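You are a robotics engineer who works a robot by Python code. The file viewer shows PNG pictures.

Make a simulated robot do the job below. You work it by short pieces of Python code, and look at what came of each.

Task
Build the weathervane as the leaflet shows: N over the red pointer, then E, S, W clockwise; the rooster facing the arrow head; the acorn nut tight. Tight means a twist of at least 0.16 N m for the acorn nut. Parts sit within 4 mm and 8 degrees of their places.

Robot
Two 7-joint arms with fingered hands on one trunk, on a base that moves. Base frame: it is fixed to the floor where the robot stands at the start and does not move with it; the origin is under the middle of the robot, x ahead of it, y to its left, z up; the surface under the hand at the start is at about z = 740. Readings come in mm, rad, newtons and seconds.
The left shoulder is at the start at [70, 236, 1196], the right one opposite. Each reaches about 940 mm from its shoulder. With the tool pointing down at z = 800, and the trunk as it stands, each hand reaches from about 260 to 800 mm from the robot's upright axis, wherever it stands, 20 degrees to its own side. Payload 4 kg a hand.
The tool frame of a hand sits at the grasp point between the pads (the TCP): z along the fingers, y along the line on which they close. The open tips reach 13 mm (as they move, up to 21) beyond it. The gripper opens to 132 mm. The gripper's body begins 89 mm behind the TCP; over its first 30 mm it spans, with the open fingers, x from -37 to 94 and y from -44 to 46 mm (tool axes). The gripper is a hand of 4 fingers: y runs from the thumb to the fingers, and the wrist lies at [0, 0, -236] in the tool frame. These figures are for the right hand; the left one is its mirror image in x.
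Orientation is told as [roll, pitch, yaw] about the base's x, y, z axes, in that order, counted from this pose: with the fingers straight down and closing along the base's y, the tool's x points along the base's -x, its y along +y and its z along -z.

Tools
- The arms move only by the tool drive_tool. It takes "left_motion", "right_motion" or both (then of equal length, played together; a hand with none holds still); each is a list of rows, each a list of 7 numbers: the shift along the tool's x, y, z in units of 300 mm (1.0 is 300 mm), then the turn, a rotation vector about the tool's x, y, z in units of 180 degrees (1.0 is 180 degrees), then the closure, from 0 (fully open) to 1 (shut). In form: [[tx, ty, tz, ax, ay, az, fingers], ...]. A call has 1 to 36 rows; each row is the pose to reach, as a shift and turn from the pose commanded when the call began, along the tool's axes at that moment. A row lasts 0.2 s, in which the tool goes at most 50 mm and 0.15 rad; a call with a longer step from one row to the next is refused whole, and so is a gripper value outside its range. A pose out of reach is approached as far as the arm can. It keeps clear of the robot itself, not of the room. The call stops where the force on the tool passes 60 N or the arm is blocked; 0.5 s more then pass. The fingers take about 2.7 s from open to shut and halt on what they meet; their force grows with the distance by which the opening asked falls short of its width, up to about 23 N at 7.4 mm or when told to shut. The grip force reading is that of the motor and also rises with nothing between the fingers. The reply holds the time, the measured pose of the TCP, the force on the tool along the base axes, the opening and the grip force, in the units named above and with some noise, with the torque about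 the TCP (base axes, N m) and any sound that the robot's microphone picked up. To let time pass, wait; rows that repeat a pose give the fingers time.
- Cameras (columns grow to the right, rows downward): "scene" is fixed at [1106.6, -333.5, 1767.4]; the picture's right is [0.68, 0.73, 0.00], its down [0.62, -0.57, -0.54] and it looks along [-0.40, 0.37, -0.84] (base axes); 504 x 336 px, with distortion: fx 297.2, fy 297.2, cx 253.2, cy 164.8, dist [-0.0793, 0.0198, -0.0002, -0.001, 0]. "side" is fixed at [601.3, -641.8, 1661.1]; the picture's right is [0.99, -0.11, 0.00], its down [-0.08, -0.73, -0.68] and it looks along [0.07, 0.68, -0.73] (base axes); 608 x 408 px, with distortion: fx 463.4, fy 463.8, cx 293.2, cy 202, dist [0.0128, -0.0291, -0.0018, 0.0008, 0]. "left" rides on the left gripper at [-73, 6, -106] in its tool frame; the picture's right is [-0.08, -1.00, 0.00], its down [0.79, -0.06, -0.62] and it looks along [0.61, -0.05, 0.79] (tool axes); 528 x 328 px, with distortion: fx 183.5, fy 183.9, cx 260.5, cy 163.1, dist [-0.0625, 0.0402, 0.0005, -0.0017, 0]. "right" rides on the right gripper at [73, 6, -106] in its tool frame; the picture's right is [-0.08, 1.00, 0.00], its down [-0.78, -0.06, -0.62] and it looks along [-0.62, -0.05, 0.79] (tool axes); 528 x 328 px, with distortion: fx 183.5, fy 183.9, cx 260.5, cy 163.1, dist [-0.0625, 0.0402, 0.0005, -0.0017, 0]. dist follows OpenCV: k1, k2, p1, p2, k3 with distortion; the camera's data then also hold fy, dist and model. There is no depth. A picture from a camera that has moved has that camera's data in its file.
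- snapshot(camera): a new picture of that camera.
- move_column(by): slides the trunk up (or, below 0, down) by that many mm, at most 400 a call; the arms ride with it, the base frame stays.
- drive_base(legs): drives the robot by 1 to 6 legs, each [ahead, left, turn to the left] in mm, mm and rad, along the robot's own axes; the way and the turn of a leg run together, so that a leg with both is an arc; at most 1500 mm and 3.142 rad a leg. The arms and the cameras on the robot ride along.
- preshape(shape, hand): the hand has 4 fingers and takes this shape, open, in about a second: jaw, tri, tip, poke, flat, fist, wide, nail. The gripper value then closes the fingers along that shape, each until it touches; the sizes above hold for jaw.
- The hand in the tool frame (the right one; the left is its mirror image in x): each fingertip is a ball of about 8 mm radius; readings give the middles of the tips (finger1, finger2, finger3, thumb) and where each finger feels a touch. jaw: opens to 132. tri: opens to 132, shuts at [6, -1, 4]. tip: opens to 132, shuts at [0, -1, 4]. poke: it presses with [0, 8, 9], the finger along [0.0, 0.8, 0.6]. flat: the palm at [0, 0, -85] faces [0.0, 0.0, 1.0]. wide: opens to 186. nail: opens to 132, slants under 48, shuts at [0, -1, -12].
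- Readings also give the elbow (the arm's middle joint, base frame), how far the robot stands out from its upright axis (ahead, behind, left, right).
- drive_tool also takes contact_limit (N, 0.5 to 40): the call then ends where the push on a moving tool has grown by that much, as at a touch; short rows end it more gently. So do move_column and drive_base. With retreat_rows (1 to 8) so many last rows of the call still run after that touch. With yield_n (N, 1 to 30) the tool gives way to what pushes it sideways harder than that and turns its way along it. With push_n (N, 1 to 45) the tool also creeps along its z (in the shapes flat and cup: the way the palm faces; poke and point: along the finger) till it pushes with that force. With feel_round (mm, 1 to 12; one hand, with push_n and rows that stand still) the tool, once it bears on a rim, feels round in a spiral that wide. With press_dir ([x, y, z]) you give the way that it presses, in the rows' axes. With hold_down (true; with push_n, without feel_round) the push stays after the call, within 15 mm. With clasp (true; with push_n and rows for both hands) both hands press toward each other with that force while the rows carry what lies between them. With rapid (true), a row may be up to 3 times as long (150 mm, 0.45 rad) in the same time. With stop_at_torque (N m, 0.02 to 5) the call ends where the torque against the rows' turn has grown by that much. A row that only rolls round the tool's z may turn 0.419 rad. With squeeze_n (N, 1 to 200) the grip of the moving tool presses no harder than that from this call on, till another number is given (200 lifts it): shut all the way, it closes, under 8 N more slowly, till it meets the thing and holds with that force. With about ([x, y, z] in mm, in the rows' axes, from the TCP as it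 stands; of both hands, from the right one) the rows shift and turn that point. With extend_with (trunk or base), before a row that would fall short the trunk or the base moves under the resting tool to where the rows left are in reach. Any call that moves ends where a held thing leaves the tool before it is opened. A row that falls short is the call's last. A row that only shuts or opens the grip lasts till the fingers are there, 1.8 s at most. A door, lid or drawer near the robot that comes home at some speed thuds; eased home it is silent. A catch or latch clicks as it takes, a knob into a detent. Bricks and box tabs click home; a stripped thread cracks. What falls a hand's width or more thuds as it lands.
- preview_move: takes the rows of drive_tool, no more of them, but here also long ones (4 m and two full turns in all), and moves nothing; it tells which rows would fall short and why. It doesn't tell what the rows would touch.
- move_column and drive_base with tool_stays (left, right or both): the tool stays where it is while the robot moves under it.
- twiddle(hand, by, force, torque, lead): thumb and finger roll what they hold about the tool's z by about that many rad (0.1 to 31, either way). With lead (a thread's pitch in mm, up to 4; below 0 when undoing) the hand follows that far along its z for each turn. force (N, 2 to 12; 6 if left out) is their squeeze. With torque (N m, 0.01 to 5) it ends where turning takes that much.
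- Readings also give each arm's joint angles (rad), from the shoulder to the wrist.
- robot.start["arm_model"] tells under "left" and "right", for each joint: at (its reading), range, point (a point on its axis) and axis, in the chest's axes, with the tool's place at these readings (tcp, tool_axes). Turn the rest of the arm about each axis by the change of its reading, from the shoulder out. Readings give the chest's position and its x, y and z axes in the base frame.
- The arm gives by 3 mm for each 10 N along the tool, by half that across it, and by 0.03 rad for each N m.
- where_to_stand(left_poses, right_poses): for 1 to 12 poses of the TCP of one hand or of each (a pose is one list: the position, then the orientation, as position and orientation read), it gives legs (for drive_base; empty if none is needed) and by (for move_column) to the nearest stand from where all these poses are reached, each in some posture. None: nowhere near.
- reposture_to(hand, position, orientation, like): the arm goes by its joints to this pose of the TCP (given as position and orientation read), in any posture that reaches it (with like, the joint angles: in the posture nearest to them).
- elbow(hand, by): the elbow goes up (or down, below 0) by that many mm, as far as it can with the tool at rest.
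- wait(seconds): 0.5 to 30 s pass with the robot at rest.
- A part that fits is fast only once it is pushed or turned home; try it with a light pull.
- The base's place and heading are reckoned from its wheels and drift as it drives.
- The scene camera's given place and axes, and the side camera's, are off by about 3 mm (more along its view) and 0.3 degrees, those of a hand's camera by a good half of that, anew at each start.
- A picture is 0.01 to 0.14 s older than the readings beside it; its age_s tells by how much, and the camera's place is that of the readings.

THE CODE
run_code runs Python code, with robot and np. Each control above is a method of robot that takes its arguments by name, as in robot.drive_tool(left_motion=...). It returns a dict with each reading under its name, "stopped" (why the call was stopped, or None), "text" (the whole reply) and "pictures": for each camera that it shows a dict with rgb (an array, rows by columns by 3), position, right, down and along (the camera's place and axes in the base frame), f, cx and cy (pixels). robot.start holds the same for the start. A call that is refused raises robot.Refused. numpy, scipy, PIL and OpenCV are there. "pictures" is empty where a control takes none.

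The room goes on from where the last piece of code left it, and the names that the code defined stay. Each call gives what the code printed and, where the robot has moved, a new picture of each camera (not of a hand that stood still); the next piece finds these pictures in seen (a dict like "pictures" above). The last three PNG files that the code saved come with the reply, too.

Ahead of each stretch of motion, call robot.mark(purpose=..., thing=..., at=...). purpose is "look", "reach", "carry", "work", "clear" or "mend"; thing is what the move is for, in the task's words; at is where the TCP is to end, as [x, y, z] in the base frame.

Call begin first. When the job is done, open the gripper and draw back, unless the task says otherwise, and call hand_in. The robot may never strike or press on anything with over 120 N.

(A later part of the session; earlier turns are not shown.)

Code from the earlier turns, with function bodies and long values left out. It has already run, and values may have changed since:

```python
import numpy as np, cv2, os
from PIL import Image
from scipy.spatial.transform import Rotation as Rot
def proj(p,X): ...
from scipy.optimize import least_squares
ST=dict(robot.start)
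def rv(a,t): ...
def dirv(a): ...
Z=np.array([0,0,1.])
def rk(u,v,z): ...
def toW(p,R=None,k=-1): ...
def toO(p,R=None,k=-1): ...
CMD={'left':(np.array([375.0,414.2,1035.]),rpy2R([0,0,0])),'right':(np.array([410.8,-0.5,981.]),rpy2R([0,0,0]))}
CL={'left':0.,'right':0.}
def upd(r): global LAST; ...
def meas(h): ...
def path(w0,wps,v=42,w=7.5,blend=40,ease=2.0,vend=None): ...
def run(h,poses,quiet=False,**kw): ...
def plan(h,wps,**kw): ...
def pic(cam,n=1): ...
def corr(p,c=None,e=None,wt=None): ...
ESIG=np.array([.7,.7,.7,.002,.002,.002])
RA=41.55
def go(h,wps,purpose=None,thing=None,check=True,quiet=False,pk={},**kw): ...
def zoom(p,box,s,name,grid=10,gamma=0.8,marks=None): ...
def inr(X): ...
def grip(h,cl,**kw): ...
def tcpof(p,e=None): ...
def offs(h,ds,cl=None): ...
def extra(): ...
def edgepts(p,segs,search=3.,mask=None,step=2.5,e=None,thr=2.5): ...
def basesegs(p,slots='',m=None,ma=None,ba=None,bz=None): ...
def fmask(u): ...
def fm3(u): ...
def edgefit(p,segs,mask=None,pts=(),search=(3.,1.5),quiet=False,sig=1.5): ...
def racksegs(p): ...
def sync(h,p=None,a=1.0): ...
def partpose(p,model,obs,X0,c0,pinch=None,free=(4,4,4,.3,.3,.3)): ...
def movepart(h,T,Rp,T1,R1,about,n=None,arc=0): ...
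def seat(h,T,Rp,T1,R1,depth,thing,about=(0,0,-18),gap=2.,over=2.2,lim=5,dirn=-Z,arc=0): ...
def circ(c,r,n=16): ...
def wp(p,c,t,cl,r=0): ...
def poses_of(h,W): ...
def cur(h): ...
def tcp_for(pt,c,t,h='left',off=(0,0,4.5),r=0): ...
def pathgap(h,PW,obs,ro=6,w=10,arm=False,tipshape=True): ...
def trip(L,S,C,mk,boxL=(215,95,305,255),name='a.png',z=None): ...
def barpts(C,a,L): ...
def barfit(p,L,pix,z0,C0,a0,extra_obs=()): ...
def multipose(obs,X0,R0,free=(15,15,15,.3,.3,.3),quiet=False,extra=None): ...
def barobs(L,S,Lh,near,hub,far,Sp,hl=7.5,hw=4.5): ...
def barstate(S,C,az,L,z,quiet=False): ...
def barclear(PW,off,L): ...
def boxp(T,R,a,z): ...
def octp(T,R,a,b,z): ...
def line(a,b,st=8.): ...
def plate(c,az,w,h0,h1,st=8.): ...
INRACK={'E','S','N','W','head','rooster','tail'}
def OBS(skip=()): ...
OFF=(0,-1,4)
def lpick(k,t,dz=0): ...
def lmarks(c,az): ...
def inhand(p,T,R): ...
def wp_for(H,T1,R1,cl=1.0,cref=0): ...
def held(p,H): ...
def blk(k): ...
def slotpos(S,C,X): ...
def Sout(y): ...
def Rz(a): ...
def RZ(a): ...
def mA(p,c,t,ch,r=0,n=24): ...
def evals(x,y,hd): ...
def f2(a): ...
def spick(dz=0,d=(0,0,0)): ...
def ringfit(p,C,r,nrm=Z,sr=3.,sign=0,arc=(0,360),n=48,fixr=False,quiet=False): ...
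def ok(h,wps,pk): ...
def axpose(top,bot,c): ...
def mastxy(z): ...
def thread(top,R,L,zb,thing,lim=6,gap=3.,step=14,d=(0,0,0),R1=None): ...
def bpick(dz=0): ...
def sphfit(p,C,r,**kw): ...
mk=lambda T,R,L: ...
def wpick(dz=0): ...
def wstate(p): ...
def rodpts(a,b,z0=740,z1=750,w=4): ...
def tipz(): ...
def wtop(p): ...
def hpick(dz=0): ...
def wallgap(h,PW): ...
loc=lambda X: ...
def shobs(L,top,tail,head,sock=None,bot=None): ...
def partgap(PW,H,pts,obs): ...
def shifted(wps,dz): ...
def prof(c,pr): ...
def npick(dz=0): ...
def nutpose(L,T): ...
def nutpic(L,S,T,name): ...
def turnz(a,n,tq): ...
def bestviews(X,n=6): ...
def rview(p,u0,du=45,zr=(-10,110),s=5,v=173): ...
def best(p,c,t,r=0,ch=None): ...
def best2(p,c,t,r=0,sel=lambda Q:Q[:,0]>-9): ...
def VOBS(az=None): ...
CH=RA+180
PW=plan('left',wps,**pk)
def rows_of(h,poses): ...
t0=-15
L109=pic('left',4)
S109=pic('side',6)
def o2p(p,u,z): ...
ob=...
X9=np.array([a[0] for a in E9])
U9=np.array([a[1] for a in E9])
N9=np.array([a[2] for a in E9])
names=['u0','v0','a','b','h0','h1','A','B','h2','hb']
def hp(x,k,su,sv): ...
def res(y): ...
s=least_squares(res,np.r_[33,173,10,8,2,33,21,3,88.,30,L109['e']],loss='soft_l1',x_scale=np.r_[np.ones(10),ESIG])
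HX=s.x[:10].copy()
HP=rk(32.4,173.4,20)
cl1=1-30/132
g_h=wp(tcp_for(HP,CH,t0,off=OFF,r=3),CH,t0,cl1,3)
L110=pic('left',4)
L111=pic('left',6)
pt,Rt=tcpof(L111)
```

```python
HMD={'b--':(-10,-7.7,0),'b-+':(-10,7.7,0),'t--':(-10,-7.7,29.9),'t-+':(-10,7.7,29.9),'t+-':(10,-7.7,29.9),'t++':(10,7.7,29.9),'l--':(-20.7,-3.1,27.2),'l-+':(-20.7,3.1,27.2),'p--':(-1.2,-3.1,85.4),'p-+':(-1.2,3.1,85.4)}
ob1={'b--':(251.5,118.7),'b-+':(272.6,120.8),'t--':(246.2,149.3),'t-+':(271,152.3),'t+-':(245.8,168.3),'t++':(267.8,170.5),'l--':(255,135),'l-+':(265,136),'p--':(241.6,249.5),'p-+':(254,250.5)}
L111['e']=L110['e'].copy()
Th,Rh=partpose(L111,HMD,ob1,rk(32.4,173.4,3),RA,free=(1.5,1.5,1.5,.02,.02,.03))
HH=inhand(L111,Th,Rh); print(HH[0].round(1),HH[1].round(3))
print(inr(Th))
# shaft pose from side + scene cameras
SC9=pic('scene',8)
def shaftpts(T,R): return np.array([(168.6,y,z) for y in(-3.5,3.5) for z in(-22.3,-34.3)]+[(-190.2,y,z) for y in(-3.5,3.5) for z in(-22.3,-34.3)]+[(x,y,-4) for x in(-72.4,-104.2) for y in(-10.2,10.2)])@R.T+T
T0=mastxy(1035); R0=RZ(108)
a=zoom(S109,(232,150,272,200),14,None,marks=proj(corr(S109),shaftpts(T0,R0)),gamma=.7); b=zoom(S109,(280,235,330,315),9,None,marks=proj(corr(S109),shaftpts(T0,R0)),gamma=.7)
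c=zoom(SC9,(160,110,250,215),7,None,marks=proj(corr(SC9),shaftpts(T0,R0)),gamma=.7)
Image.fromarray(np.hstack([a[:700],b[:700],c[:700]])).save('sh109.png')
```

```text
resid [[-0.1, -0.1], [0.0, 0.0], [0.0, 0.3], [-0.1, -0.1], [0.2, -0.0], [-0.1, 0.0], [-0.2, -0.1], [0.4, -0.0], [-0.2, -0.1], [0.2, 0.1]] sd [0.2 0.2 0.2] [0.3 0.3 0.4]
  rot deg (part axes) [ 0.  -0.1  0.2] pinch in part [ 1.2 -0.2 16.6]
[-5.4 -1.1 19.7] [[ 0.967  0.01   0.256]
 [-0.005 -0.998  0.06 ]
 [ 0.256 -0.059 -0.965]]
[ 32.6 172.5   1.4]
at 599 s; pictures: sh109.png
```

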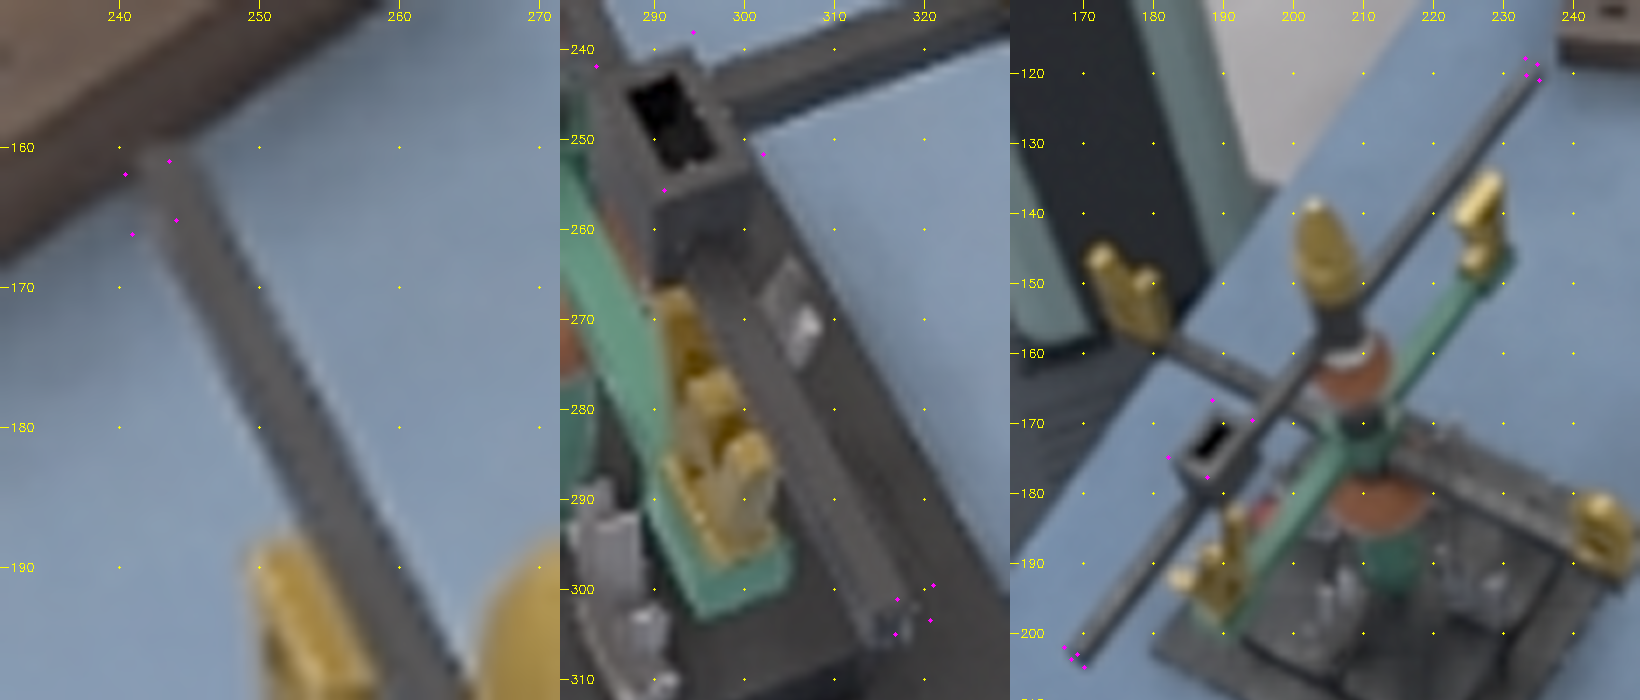

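```python
obS=[(S109,(168.6,0,-23.5),(243.2,159.9),.6),(S109,(-190.2,0,-28.3),(315.7,303.3),.5),(SC9,(168.6,0,-26),(234.7,118.8),.7),(SC9,(-190.2,0,-28.3),(169.3,203.3),.7)]+[(S109,m,uv,.6) for m,uv in zip([(-72.4,-10.2,-4),(-72.4,10.2,-4),(-104.2,10.2,-4),(-104.2,-10.2,-4)],[(293.5,240),(283.6,243.6),(290,257),(301.2,252.8)])]
Ts,Rs=multipose(obS,T0,R0,free=(1,1,.7,.05,.05,.1))
P2S=np.array([[0,0,1],[0,1,0],[-1,0,0.]])
def headpose(Ts,Rs,x): return Ts+Rs@np.array([x,0,-28.3]),Rs@P2S
Rs0=RZ(107.3)@rv([0,1,0],np.radians(-1.5))
T1,R1=headpose(Ts,Rs0,168.6+22)
w1=wp_for(HH,T1,R1,1.0,288); print(np.round(w1,1))
p0=cur('left'); print(p0)
wps=[wp(p0[:3]+Z*50,p0[3],p0[4],1,p0[6]),wp((400,320,930),245,15,1,3),wp(np.array(w1[:3])+dirv(108)*55+Z*2,w1[3]-3,w1[4]-8,1,w1[6]),w1]
pk=dict(ease=3,blend=[22,80,40],v=30,w=6)
PW=plan('left',wps,**pk); print(ok('left',wps,pk)); INRACK.discard('head')
print(pathgap('left',PW,np.r_[OBS(),VOBS()])); print(partgap(PW,HH,[(0,0,0),(0,0,85),(20,0,28),(-20,0,28)],np.r_[OBS(),VOBS()]))
print(np.round([inr(a[:3]) for a in PW[:6]],1))
```

```text
resid [[0.0, 0.0], [0.7, 1.0], [0.2, -0.4], [-1.0, 0.0], [0.2, -0.9], [-0.8, -0.9], [-0.0, -0.1], [-0.1, 0.2]]
  T-X0 (part axes) [ 0.19 -0.08 -0.38] rot deg [ 0.48 -1.43 -1.06] sd [0.5 0.6 0.6] [0.6 1.6 0.2]
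[5.5880e+02 1.1810e+02 1.0116e+03 2.9070e+02 7.3700e+01 1.0000e+00
 4.0000e-01]
[ 301.61161994  383.32244233  795.41877563 -138.55371785  -15.
    1.            3.        ]
Traceback (most recent call last):
  File "code230", line 11, in <module>
    PW=plan('left',wps,**pk); print(ok('left',wps,pk)); INRACK.discard('head')
                                    ~~^^^^^^^^^^^^^^^
  File "code146", line 4, in ok
    W=plan(h,wps,**pk); t=robot.preview_move(**{h+'_motion':rows_of(h,poses_of(h,W))})['text']; return len(W),t.split('\n')[0][:130]
                          ~~~~~~~~~~~~~~~~~~^^^^^^^^^^^^^^^^^^^^^^^^^^^^^^^^^^^^^^^^^^
Refused: the rows must be a list of 1 to 36 entries
at 599 s; pictures: none, as the robot has not moved
```

```python
Rs0=RZ(107.0)@rv([0,1,0],np.radians(-1.5))
T1,R1=headpose(Ts,Rs0,168.6+22)
w1=wp_for(HH,T1,R1,1.0,288)
wps=[wp(p0[:3]+Z*55,p0[3]+360,p0[4],1,p0[6]),wp((410,320,935),248,18,1,3),wp(np.array(w1[:3])+dirv(107)*55+Z*2,w1[3]-3,w1[4]-8,1,w1[6]),w1]
pk=dict(ease=3,blend=[22,80,40],v=30,w=6)
PW=plan('left',wps,**pk); print(ok('left',wps,pk)); INRACK.discard('head')
print(pathgap('left',PW,np.r_[OBS(),VOBS()])); print(partgap(PW,HH,[(0,0,0),(0,0,85),(20,0,28),(-20,0,28)],np.r_[OBS(),VOBS()]))
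print(np.round([np.r_[inr(a[:3]),a[3:5]] for a in PW[:6]],1))
```

```text
(24, 'every row is in reach')
[50, 50, 49, 49, 53, 62, 74, 85, 104, 121, 138, 154, 159, 150, 139, 128, 119, 113, 98, 83, 65, 45, 31, 26]
[57, 57, 57, 54, 56, 63, 75, 89, 104, 121, 139, 157, 176, 195, 187, 165, 144, 123, 102, 82, 58, 33, 19, 14]
[[ 31.4 172.6  28.8 221.4 -15. ]
 [ 31.4 172.6  43.6 221.4 -15. ]
 [ 31.7 171.7  68.1 221.7 -14.7]
 [ 36.2 158.   89.3 224.7 -11. ]
 [ 41.7 141.4 101.  228.4  -6.4]
 [ 47.1 124.8 112.8 232.1  -1.8]]
at 599 s; pictures: scene, side
```

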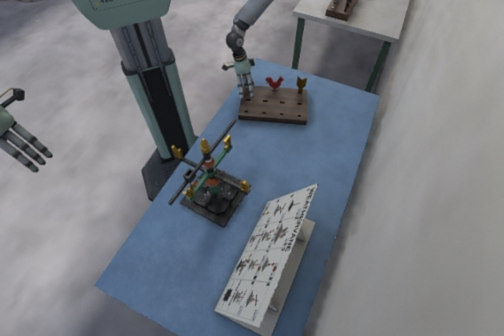

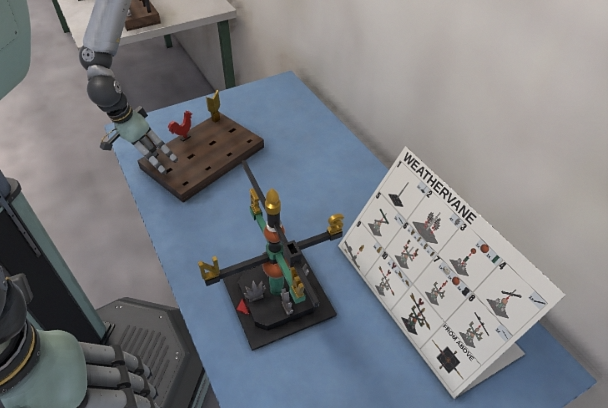

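```python
def golift(h,lifts,wps,purpose,thing,pk,dry=False,**kw):
    w0=cur(h); w0[3]+=360*round((wps[0][3]-w0[3])/360)
    Wl=[np.r_[w0[:3]+np.array(d if hasattr(d,'__len__') else Z*d,float),w0[3:]] for d in lifts]
    W=np.r_[np.array(Wl),path(Wl[-1],wps,**pk)]
    assert len(W)<=36,len(W)
    t=robot.preview_move(**{h+'_motion':rows_of(h,poses_of(h,W))})['text']
    if dry: return W,t.split('\n')[0][:150]
    if not t.startswith('every row is in reach'): print('NOT RUN',t); raise RuntimeError('reach')
    robot.mark(purpose=purpose,thing=thing,at=[float(a) for a in toO(W[-1][:3])])
    return run(h,poses_of(h,W),**kw)
wps[0]=wp(p0[:3]+Z*62,p0[3]+360,p0[4],1,p0[6])
golift('left',[2,6,12,19,27],wps,'carry','arrow head',dict(ease=2.5,blend=[25,80,40],v=30,w=6))
extra(); print(ST['left_joint angles'],ST['chest position'])
L112=pic('left',6); S112=pic('side',8)
zoom(L112,(200,0,330,260),4,'l112z.png',gamma=.7)
```

```text
left t=604.9 p [ 558.5  120.3 1011.8] c,t -69.6 73.7 F [0.5, 0.5, -0.2] T [0.01, 0.03, 0.04] w 10.4 g 17.8 stop: None
    []
[0.649, 1.452, -1.829, 2.014, 0.541, 0.361, 2.438] [98.3, 23.6, 1415.3]
at 605 s; pictures: scene, left, side, l112z.png
```

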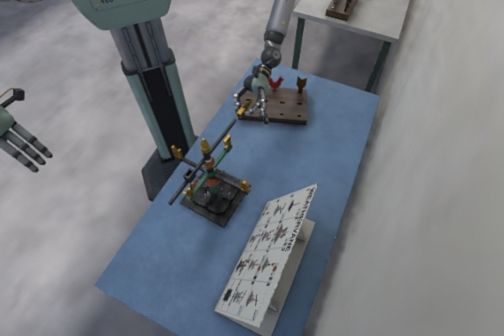

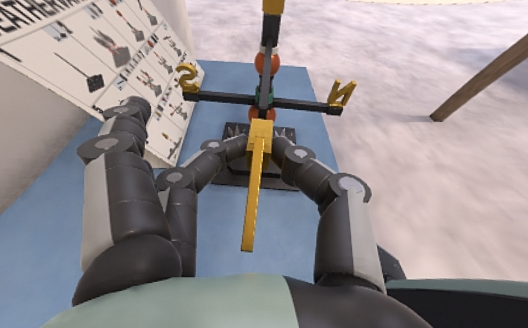

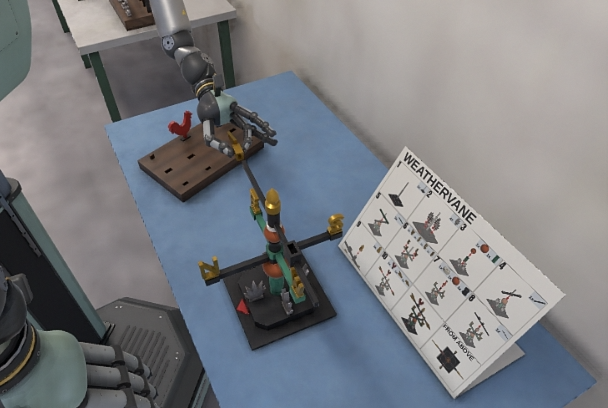

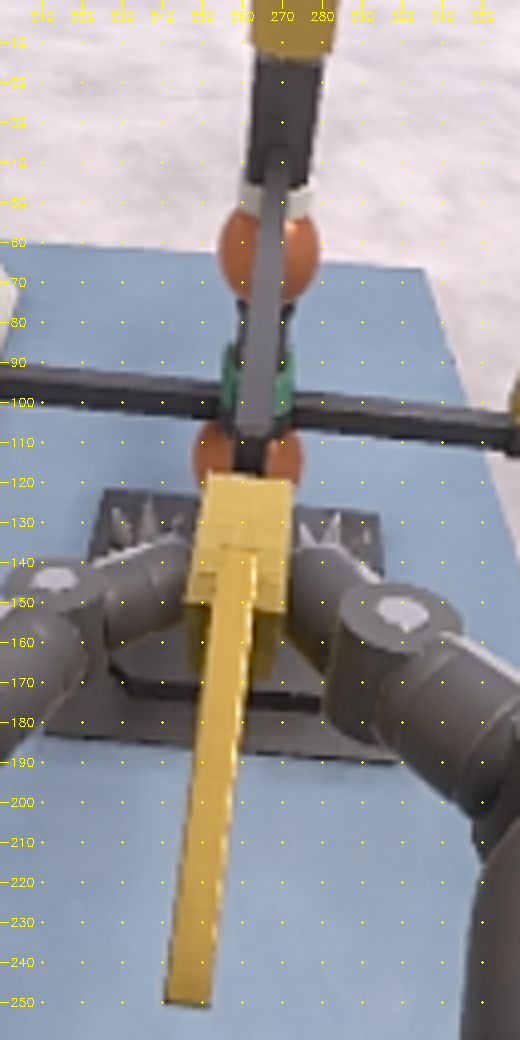

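```python
edgefit(L112,basesegs(L112,''),fmask)
print(tcpof(L112)[0].round(1),toW(*meas('left'))[0].round(1),toW(*CMD['left'])[0].round(1))
Th,Rh=held(L112,HH)
HA=np.array([(a,b,c) for a in(-10,10) for b in(-7.7,7.7) for c in(0,29.9)]+[(a,b,27.2) for a in(-20.7,20.7) for b in(-3.1,3.1)]+[(-1.2,b,85.4) for b in(-3.1,3.1)])
mk=np.r_[HA@Rh.T+Th,shaftpts(Ts,Rs0),np.array([(12,y,-22.3) for y in(-3.5,3.5)])@Rs0.T+Ts]
a=zoom(L112,(238,92,288,172),12,None,gamma=.8,marks=proj(corr(L112),mk)); b=zoom(S112,(222,125,262,178),18,None,gamma=.7,marks=proj(corr(S112),mk))
c=zoom(L112,(250,0,290,80),12,None,gamma=.7,marks=proj(corr(L112),np.r_[mk,circ(mastxy(1037.3),13.7,12)]))
Image.fromarray(np.hstack([a[:950],c[:950],b[:950]])).save('m112.png')
zoom(L112,(230,235,265,260),14,'m112b.png',marks=proj(corr(L112),mk))
```

```text
fit n 11 rms 0.15 e [0.1 0.6 0.1] [-1.2  0.1  0.2]
[ 556.8  119.3 1010.9] [ 558.5  120.3 1011.8] [ 559.8  118.4 1011.6]
at 605 s; pictures: m112.png, m112b.png
```

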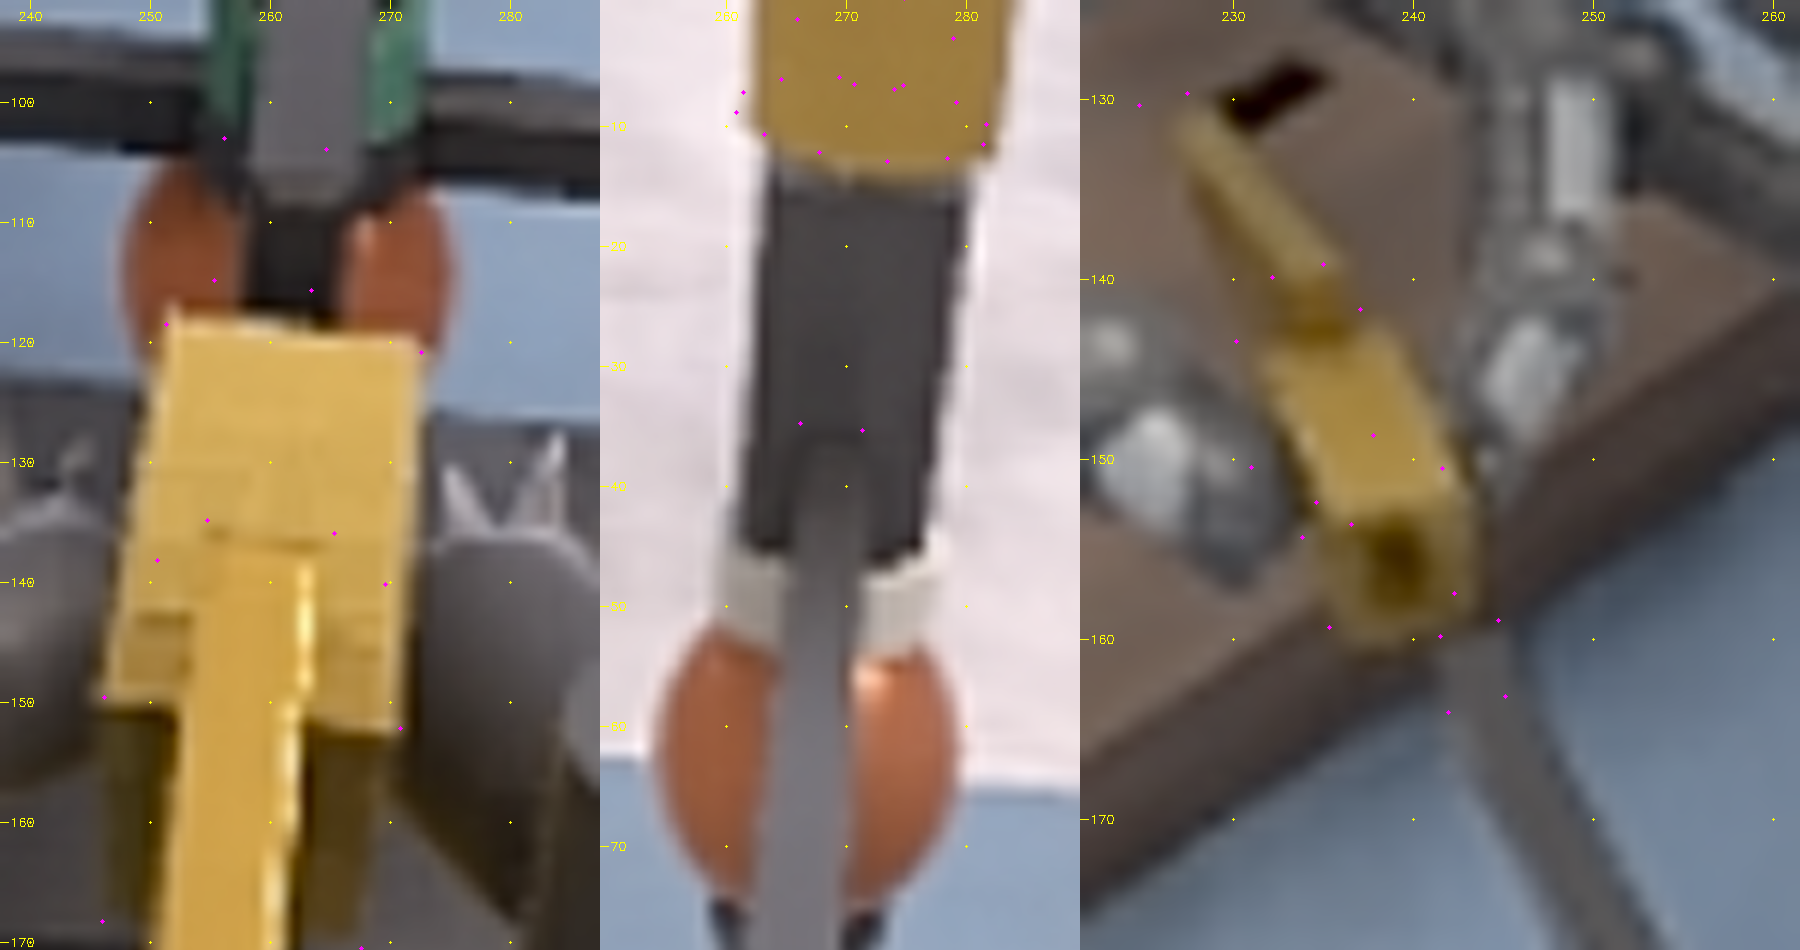

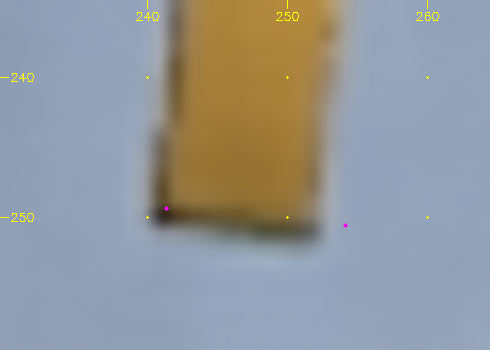

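```python
def joint(L,S,H,Ts,Rs,oLp,oLs,oSp,oSs,oLw=(),esig=(1.5,1.5,1.5,.004,.004,.004),hsig=(.7,.4,.7,.02,.03,.02),ssig=(.7,.7,.7,.03,.03,.05),base=True):
    """L hand picture, S fixed picture(s). o*p: part obs, o*s: shaft obs, oLw: world obs"""
    E=edgepts(L,basesegs(L,''),2.5,fmask,e=np.zeros(6)) if base else []
    X=np.array([a[0] for a in E]);U=np.array([a[1] for a in E]);N=np.array([a[2] for a in E])
    def unpack(x):
        e=x[:6]; pt,Rt=tcpof(L,e); Hn=(H[0]+x[6:9],Rot.from_rotvec(x[9:12]).as_matrix()@H[1])
        # the part turns about the pinch
        Hn=(np.array(OFF)+Rot.from_rotvec(x[9:12]).as_matrix()@(H[0]-np.array(OFF))+x[6:9],Hn[1])
        return e,pt,Rt,Hn,pt+Rt@Hn[0],Rt@Hn[1],Ts+x[12:15],Rs@Rot.from_rotvec(x[15:18]).as_matrix()
    def parts(x):
        e,pt,Rt,Hn,Tp,Rp,T,R=unpack(x); q=corr(L,e=e); d={}
        d['Lp']=[(proj(q,Rp@np.array(m,float)+Tp)[0]-uv,s) for m,uv,s in oLp]
        d['Ls']=[(proj(q,R@np.array(m,float)+T)[0]-uv,s) for m,uv,s in oLs]
        d['Lw']=[(proj(q,np.array(m,float))[0]-uv,s) for m,uv,s in oLw]
        d['Sp']=[(proj(corr(p),Rp@np.array(m,float)+Tp)[0]-uv,s) for p,m,uv,s in oSp]
        d['Ss']=[(proj(corr(p),R@np.array(m,float)+T)[0]-uv,s) for p,m,uv,s in oSs]
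        return d,q
    sg=np.r_[esig,hsig,ssig]
    def res(x):
        d,q=parts(x); r=[a/np.array(s) for v in d.values() for a,s in v]+[x/sg]
        if len(E): r.append(((proj(q,X)-U)*N).sum(1)/.8)
        return np.concatenate(r)
    s=least_squares(res,np.zeros(18),loss='soft_l1',f_scale=2,x_scale=sg)
    d,q=parts(s.x)
    for k,v in d.items(): print(' ',k,[a.round(1).tolist() for a,_ in v])
    e,pt,Rt,Hn,Tp,Rp,T,R=unpack(s.x); L['e']=e
    print('  e',e[:3].round(1),(e[3:]*1e3).round(1),'inhand d',s.x[6:9].round(1),np.degrees(s.x[9:12]).round(1),'shaft d',s.x[12:15].round(1),np.degrees(s.x[15:]).round(1))
    cov=np.linalg.inv(s.jac.T@s.jac)
    def rel(x):
        e,pt,Rt,Hn,Tp,Rp,T,R=unpack(x); return R.T@(Tp-T)
    J=np.array([(rel(s.x+np.eye(18)[i]*sg[i]*.01)-rel(s.x))/(sg[i]*.01) for i in range(18)]).T
    print('  part origin in shaft',rel(s.x).round(2),'sd',np.sqrt(np.diag(J@cov@J.T)).round(2),'tcp',pt.round(1))
    return Hn,Tp,Rp,T,R
oLp=[(HMD[k],uv,.4) for k,uv in {'b--':(251.5,117.5),'b-+':(272.6,119.8),'t--':(245.8,150.3),'t-+':(270.6,152.6),'l--':(254.6,135.8),'l-+':(264.5,137),'p--':(240.4,249.8),'p-+':(252.3,251)}.items()]
oLs=[((168.6,0,-23.3),(263.0,108.7),(.3,.8)),((166,-3.5,-22.3),(258.3,105.3),(.4,1.5)),((166,3.5,-22.3),(267.7,106.0),(.4,1.5)),((12,0,-22.3),(268.5,36.3),(.5,1.)),((12,0,-34.3),(268.3,47.0),(1.5,.8))]
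oLw=[(mastxy(1037.3)+dirv(107)*13.7,(272.0,14.7),(.7,.6))]
oSp=[(S112,(0,0,0),(239.1,156.0),.35),(S112,(-20.7,0,27.2),(234.5,140.8),.6),(S112,(0,0,85.4),(227.7,130.6),.6)]
oSs=[(S112,*o[1:]) if o[0] is S109 else o for o in obS]
HH2,Th,Rh,Ts2,Rs2=joint(L112,None,HH,Ts,Rs0,oLp,oLs,oSp,oSs,oLw)
print(np.degrees(Rot.from_matrix((Rs2@P2S).T@Rh).as_rotvec()).round(1), np.degrees(Rot.from_matrix(RZ(108).T@Rs2).as_rotvec()).round(2))
mk=np.r_[HA@Rh.T+Th,shaftpts(Ts2,Rs2),np.array([(12,y,-22.3) for y in(-3.5,3.5)])@Rs2.T+Ts2]
a=zoom(L112,(238,92,288,172),12,None,gamma=.8,marks=proj(corr(L112),mk)); b=zoom(S112,(222,125,262,178),18,None,gamma=.7,marks=proj(corr(S112),mk))
Image.fromarray(np.hstack([a[:950],b[:950]])).save('m112c.png')
```

```text
Lp [[-0.0, 0.3], [0.2, 0.3], [0.0, -0.3], [-0.1, 0.1], [-0.3, -0.0], [0.3, -0.1], [-0.3, -0.2], [0.3, -0.0]]
  Ls [[-0.2, -0.2], [0.5, -0.2], [-0.4, -0.1], [0.8, 0.5], [0.2, -0.5]]
  Lw [[-0.8, -0.9]]
  Sp [[0.2, -0.7], [0.0, -0.9], [-0.2, 1.1]]
  Ss [[-0.7, 0.3], [1.1, 0.8], [-0.1, -0.5], [-0.5, 0.2], [0.2, -0.9], [-0.8, -0.8], [0.1, -0.1], [0.0, 0.2]]
  e [-0.9 -2.3  1.2] [-3.   1.5  2.7] inhand d [-0.2  0.   0.3] [ 0.6 -2.1 -0.2] shaft d [-0.3  0.3 -0.6] [0.6 0.  0.3]
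  part origin in shaft [188.89   0.25 -27.13] sd [1.   0.32 0.93] tcp [ 558.6  116.9 1011.4]
[ 1.2  1.9 -0. ] [ 0.61 -1.49 -0.67]
at 605 s; pictures: m112c.png
```

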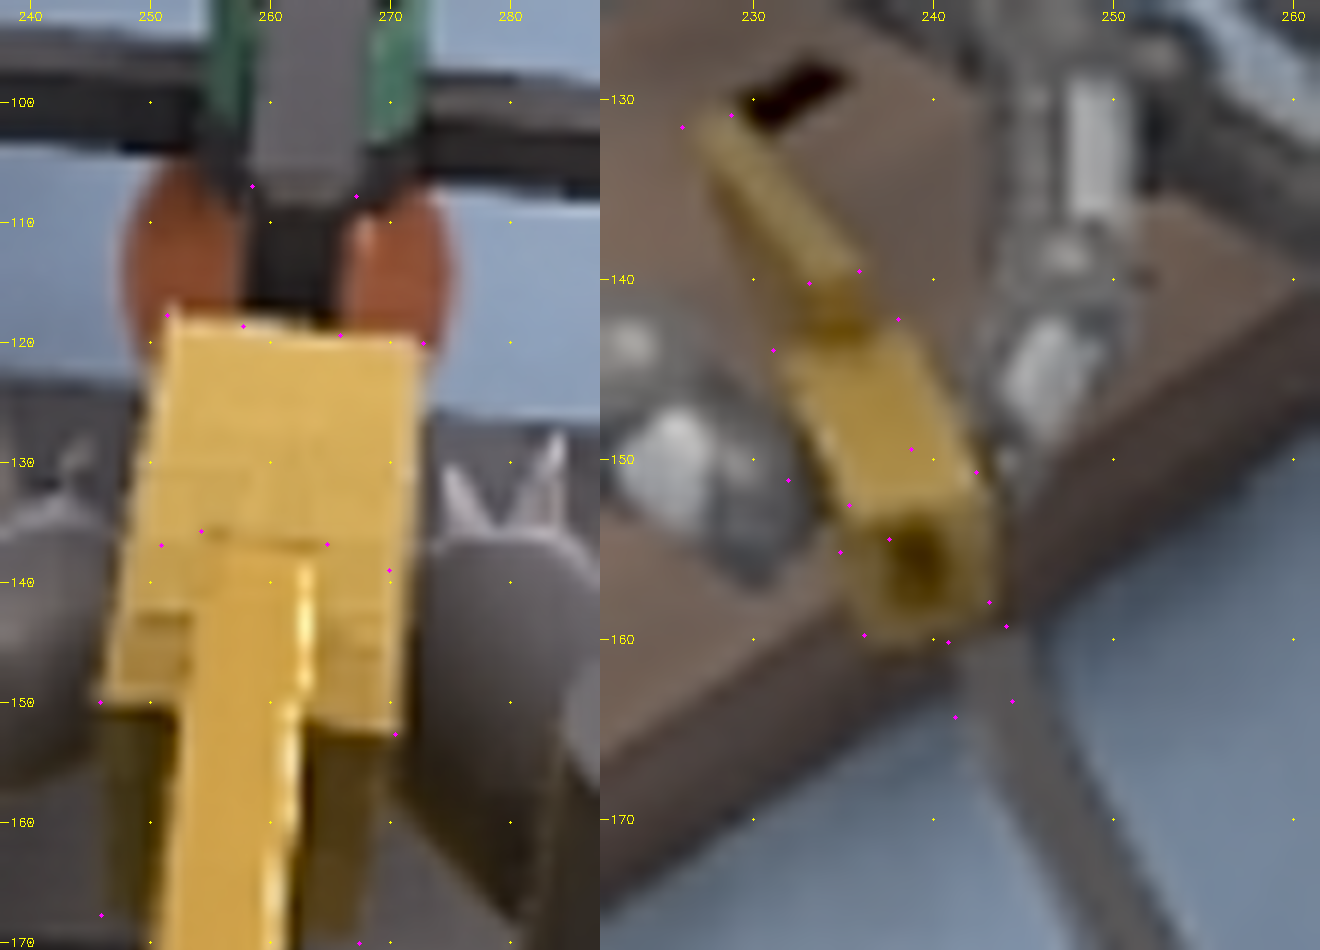

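```python
for i in range(3):
    q=pic('left',1); print(tcpof(q,np.zeros(6))[0].round(1), q.get('age_s'))
print(tcpof(L112,np.zeros(6))[0].round(1),toW(*CMD['left'])[0].round(1))
q=pic('left',6)
a=zoom(L112,(238,92,288,132),12,None,gamma=.8); b=zoom(q,(238,92,288,132),12,None,gamma=.8)
Image.fromarray(np.hstack([a,b])).save('m112d.png')
```

```text
[ 557.1  118.8 1011.4] 0.04
[ 557.1  118.8 1011.4] 0.04
[ 557.1  118.8 1011.4] 0.04
[ 557.1  118.8 1011.4] [ 559.8  118.4 1011.6]
at 605 s; pictures: m112d.png
```

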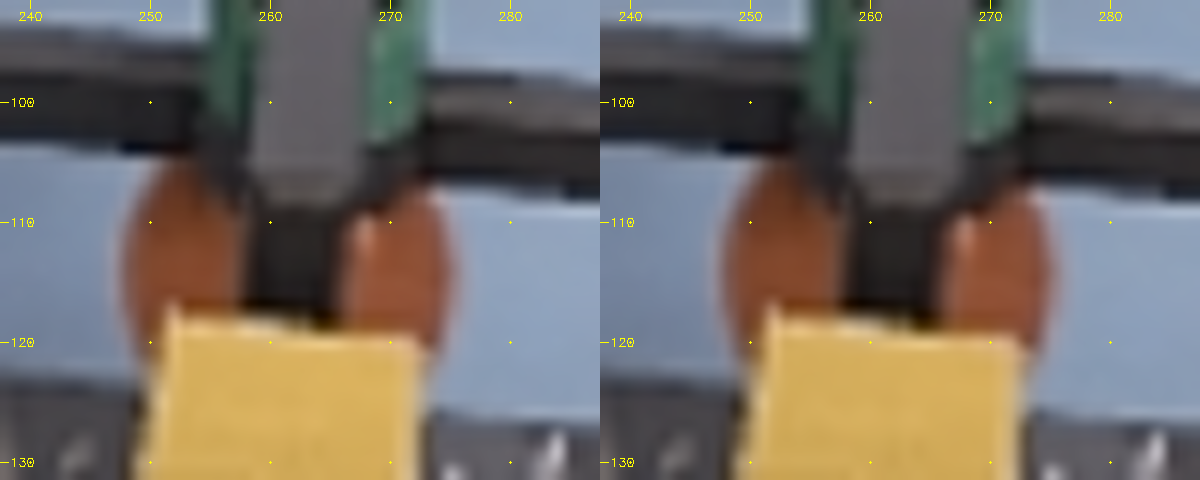

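```python
sync('left',L112)
Tfix=Th+Rs2@np.array([-1.7,0,-0.7])   # hand + side cameras together put the mouth a little nearer and lower
T1,R1=headpose(Ts2,Rs2,168.6+7); T1=T1-Z*.3
ps=movepart('left',Tfix,Rh,T1,R1,(0,0,0),n=4); ps+=[ps[-1]]
robot.mark(purpose='carry',thing='arrow head',at=[float(a) for a in toO(ps[-1][0])])
run('left',ps); extra()
L113=pic('left',6); S113=pic('side',10)
pt,Rt=tcpof(L113,L112['e']); Th3,Rh3=pt+Rt@HH2[0],Rt@HH2[1]; print(Rs2.T@(Th3-Ts2))
mk=np.r_[HA@Rh3.T+Th3,shaftpts(Ts2,Rs2),np.array([(12,y,-22.3) for y in(-3.5,3.5)])@Rs2.T+Ts2]
a=zoom(L113,(238,92,288,172),12,None,gamma=.8,marks=proj(corr(L113,e=L112['e']),mk)); b=zoom(S113,(222,125,262,178),18,None,gamma=.7,marks=proj(corr(S113),mk))
c=zoom(L113,(250,0,290,80),12,None,gamma=.7,marks=proj(corr(L113,e=L112['e']),np.r_[mk,circ(mastxy(1037.3),13.7,12)]))
Image.fromarray(np.hstack([a[:950],c[:950],b[:950]])).save('m113.png')
zoom(L113,(230,235,265,260),14,'m113b.png',marks=proj(corr(L113,e=L112['e']),mk))
```

```text
sync [-1.3 -0.4 -0.1] [ 0.7  5.5 -3.8]
left t=606.1 p [ 560.7  107.5 1011.2] c,t -68.8 72.1 F [0.4, -0.1, -0.7] T [-0.02, -0.01, 0.0] w 10.4 g 18.1 stop: None
    []
[176.52049897   0.21825394 -27.29313312]
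at 606 s; pictures: scene, left, side, m113.png, m113b.png
```

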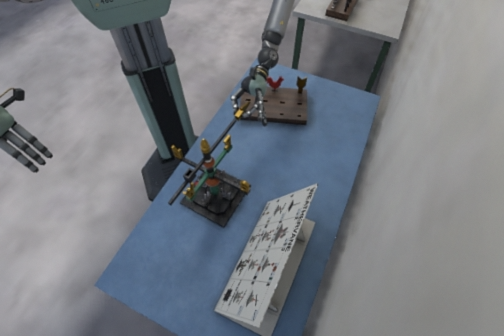

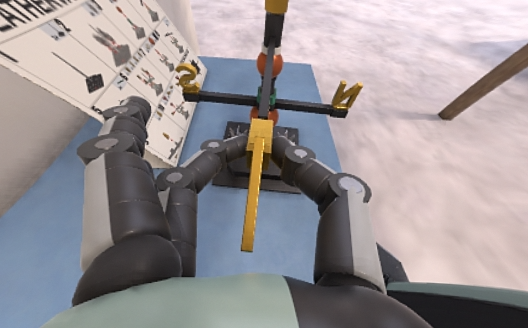

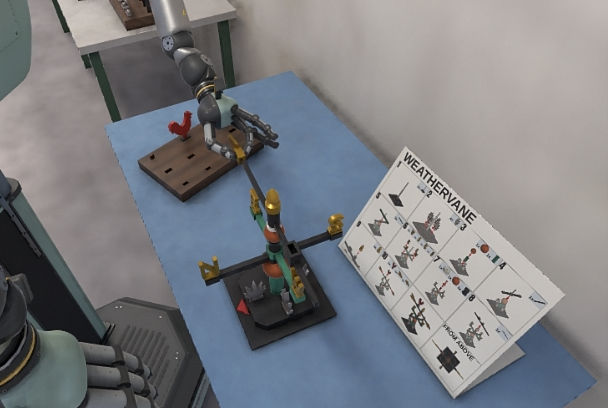

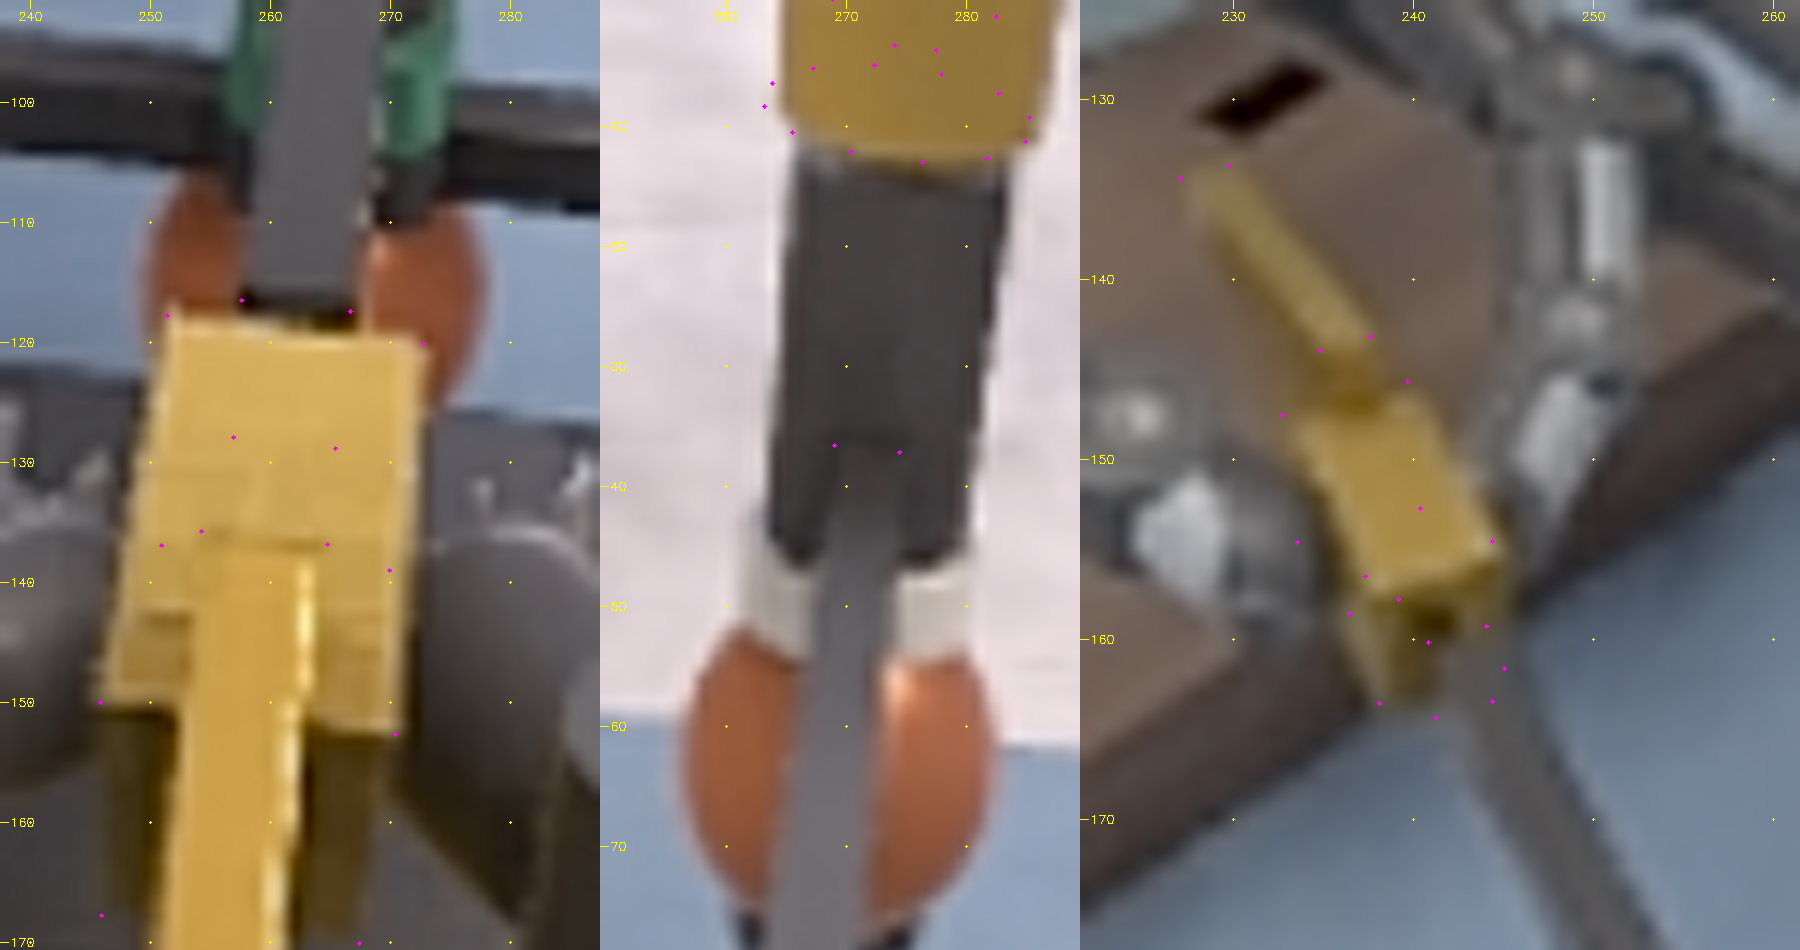

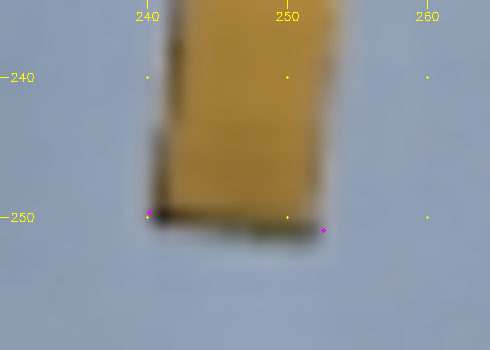

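```python
Tcur=Ts2+Rs2@np.array([174.6,-0.4,-28.7])
T1,R1=headpose(Ts2,Rs2,168.6-23); T1=T1-Z*.3
pA=toW(*meas('left'))[0]
seat('left',Tcur,R1,T1,R1,23,'arrow head',about=(0,0,0),gap=3.5,over=2.0,lim=4,dirn=-Rs2[:,0])
print('moved',(Rs2.T@(toW(*meas('left'))[0]-pA)).round(1))
L114=pic('left',6); S114=pic('side',10)
a=zoom(L114,(238,0,298,172),5,None,gamma=.8); b=zoom(S114,(222,135,282,215),11,None,gamma=.7)
Image.fromarray(np.hstack([a[:860],b[:860]])).save('m114.png')
```

```text
left t=609.1 p [ 570.7   77.3 1011. ] c,t -68.8 72.1 F [-0.1, 0.2, 0.6] T [-0.02, -0.03, -0.02] w 10.4 g 17.6 stop: None
    ['left_mean force: [0.06, 0.35, -0.44]']
  left to go -1.9
moved [-31.8  -0.5   0.6]
at 609 s; pictures: scene, left, side, m114.png
```

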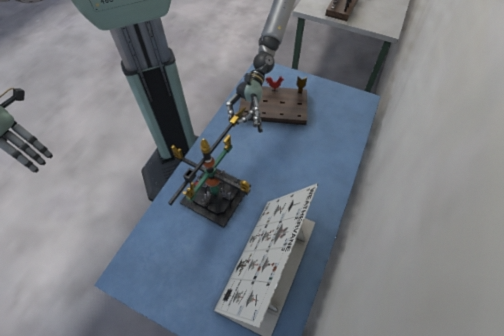

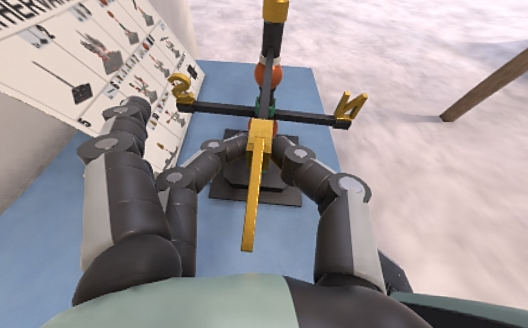

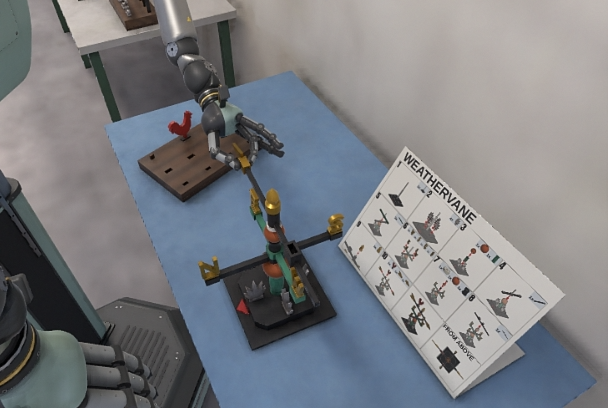

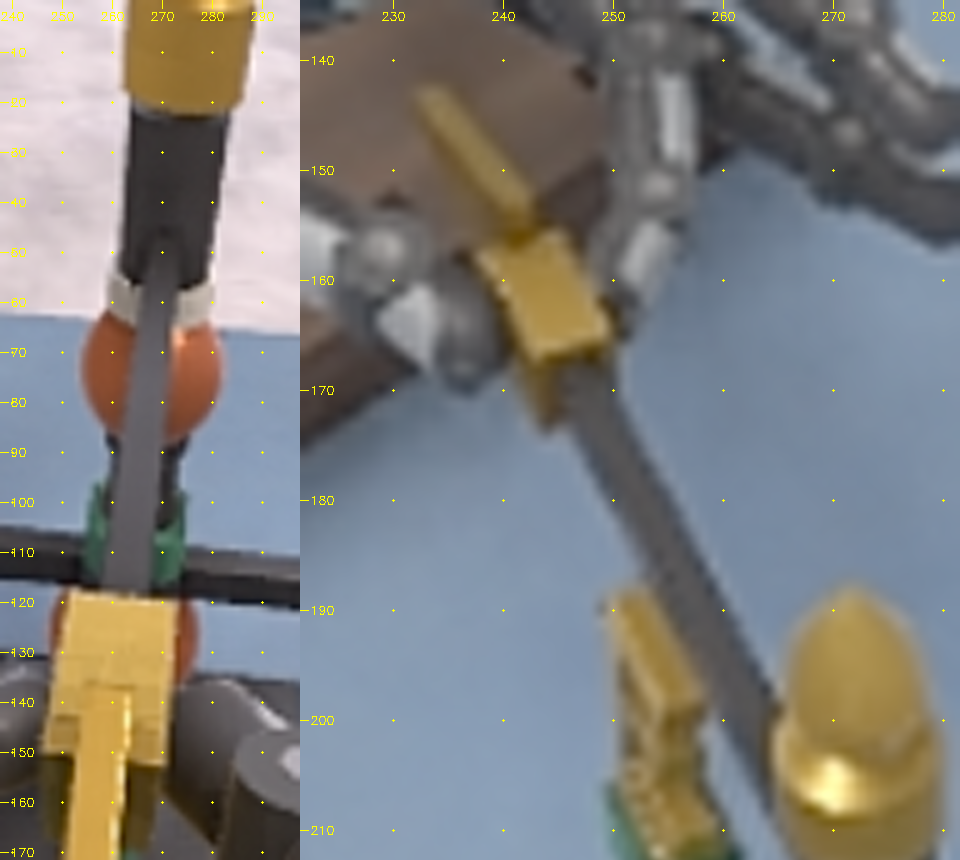

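```python
din=-Rs2[:,0]
robot.mark(purpose='work',thing='arrow head',at=[float(a) for a in toO(toW(*CMD['left'])[0]+din*6)])
run('left',offs('left',[din*d for d in (0.7,1.4,2.1,2.8,3.5,4.2,4.9,5.6,6.3,7,7,7)]),contact_limit=3); extra()
print('moved',(Rs2.T@(toW(*meas('left'))[0]-pA)).round(1)); print(LAST['text'].split('\n')[-3:])
```

```text
left t=610.6 p [ 570.    76.3 1010.4] c,t -68.7 72.3 F [-0.3, 1.4, -0.8] T [0.02, 0.02, 0.01] w 10.5 g 17.5 stop: stopped in row 5 (left hand): the force on the tool changed by as much as was asked; the commanded pose now lies on the row's line, as far along as the tool got
    ["stopped in row 5 (left hand): the force on the tool changed by as much as was asked; the commanded pose now lies on the row's line, as far along as the tool got"]
moved [-32.6   0.5   0. ]
['chest position: [97.8, 24.3, 1412.1]', 'chest axes: [[0.94, -0.341, -0.0022], [0.341, 0.9401, -0.0003], [0.0022, -0.0005, 1.0]]', "stopped in row 5 (left hand): the force on the tool changed by as much as was asked; the commanded pose now lies on the row's line, as far along as the tool got"]
at 611 s; pictures: scene, side
```

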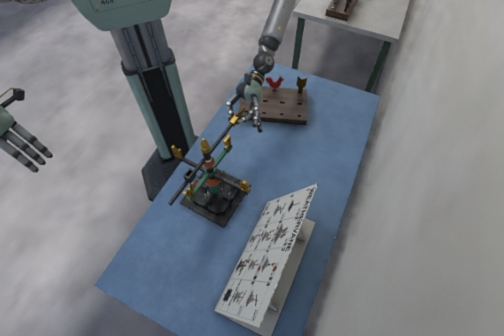

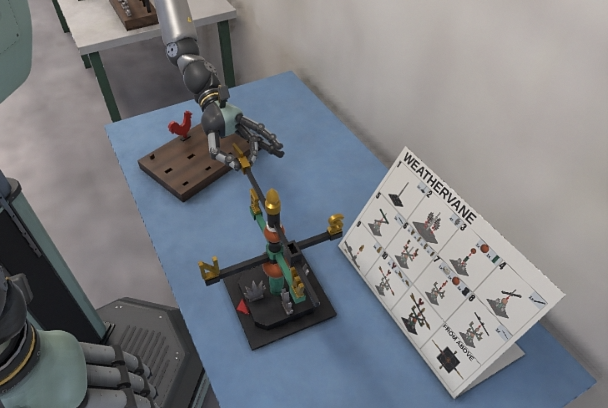

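```python
L115=pic('left',6)
run('left',offs('left',[din*d for d in (0.6,1.2,1.8,2.4,3.0,3.5,3.5,3.5,3.5)]),contact_limit=8); extra()
print('moved',(Rs2.T@(toW(*meas('left'))[0]-pA)).round(1)); print(LAST['text'].split('\n')[-2:])
L116=pic('left',6); S116=pic('side',10)
Image.fromarray(np.hstack([zoom(p,(238,0,298,172),6,None,gamma=.8) for p in (L114,L115,L116)])).save('m116.png')
Image.fromarray(np.hstack([zoom(p,(200,135,345,355),4,None,gamma=.7) for p in (S114,S116)])).save('m116s.png')
```

```text
left t=612.5 p [ 570.6   76.9 1009.5] c,t -68.7 71.9 F [-3.1, 4.6, -0.3] T [0.01, 0.02, -0.01] w 10.4 g 18.2 stop: None
    ['left_mean force: [-1.43, 4.74, -0.8]']
moved [-32.2  -0.3  -0.9]
['chest position: [98.3, 24.5, 1418.2]', 'chest axes: [[0.9401, -0.3409, -0.0019], [0.3409, 0.9401, -0.0008], [0.0021, 0.0, 1.0]]']
at 613 s; pictures: scene, side, m116.png, m116s.png
```

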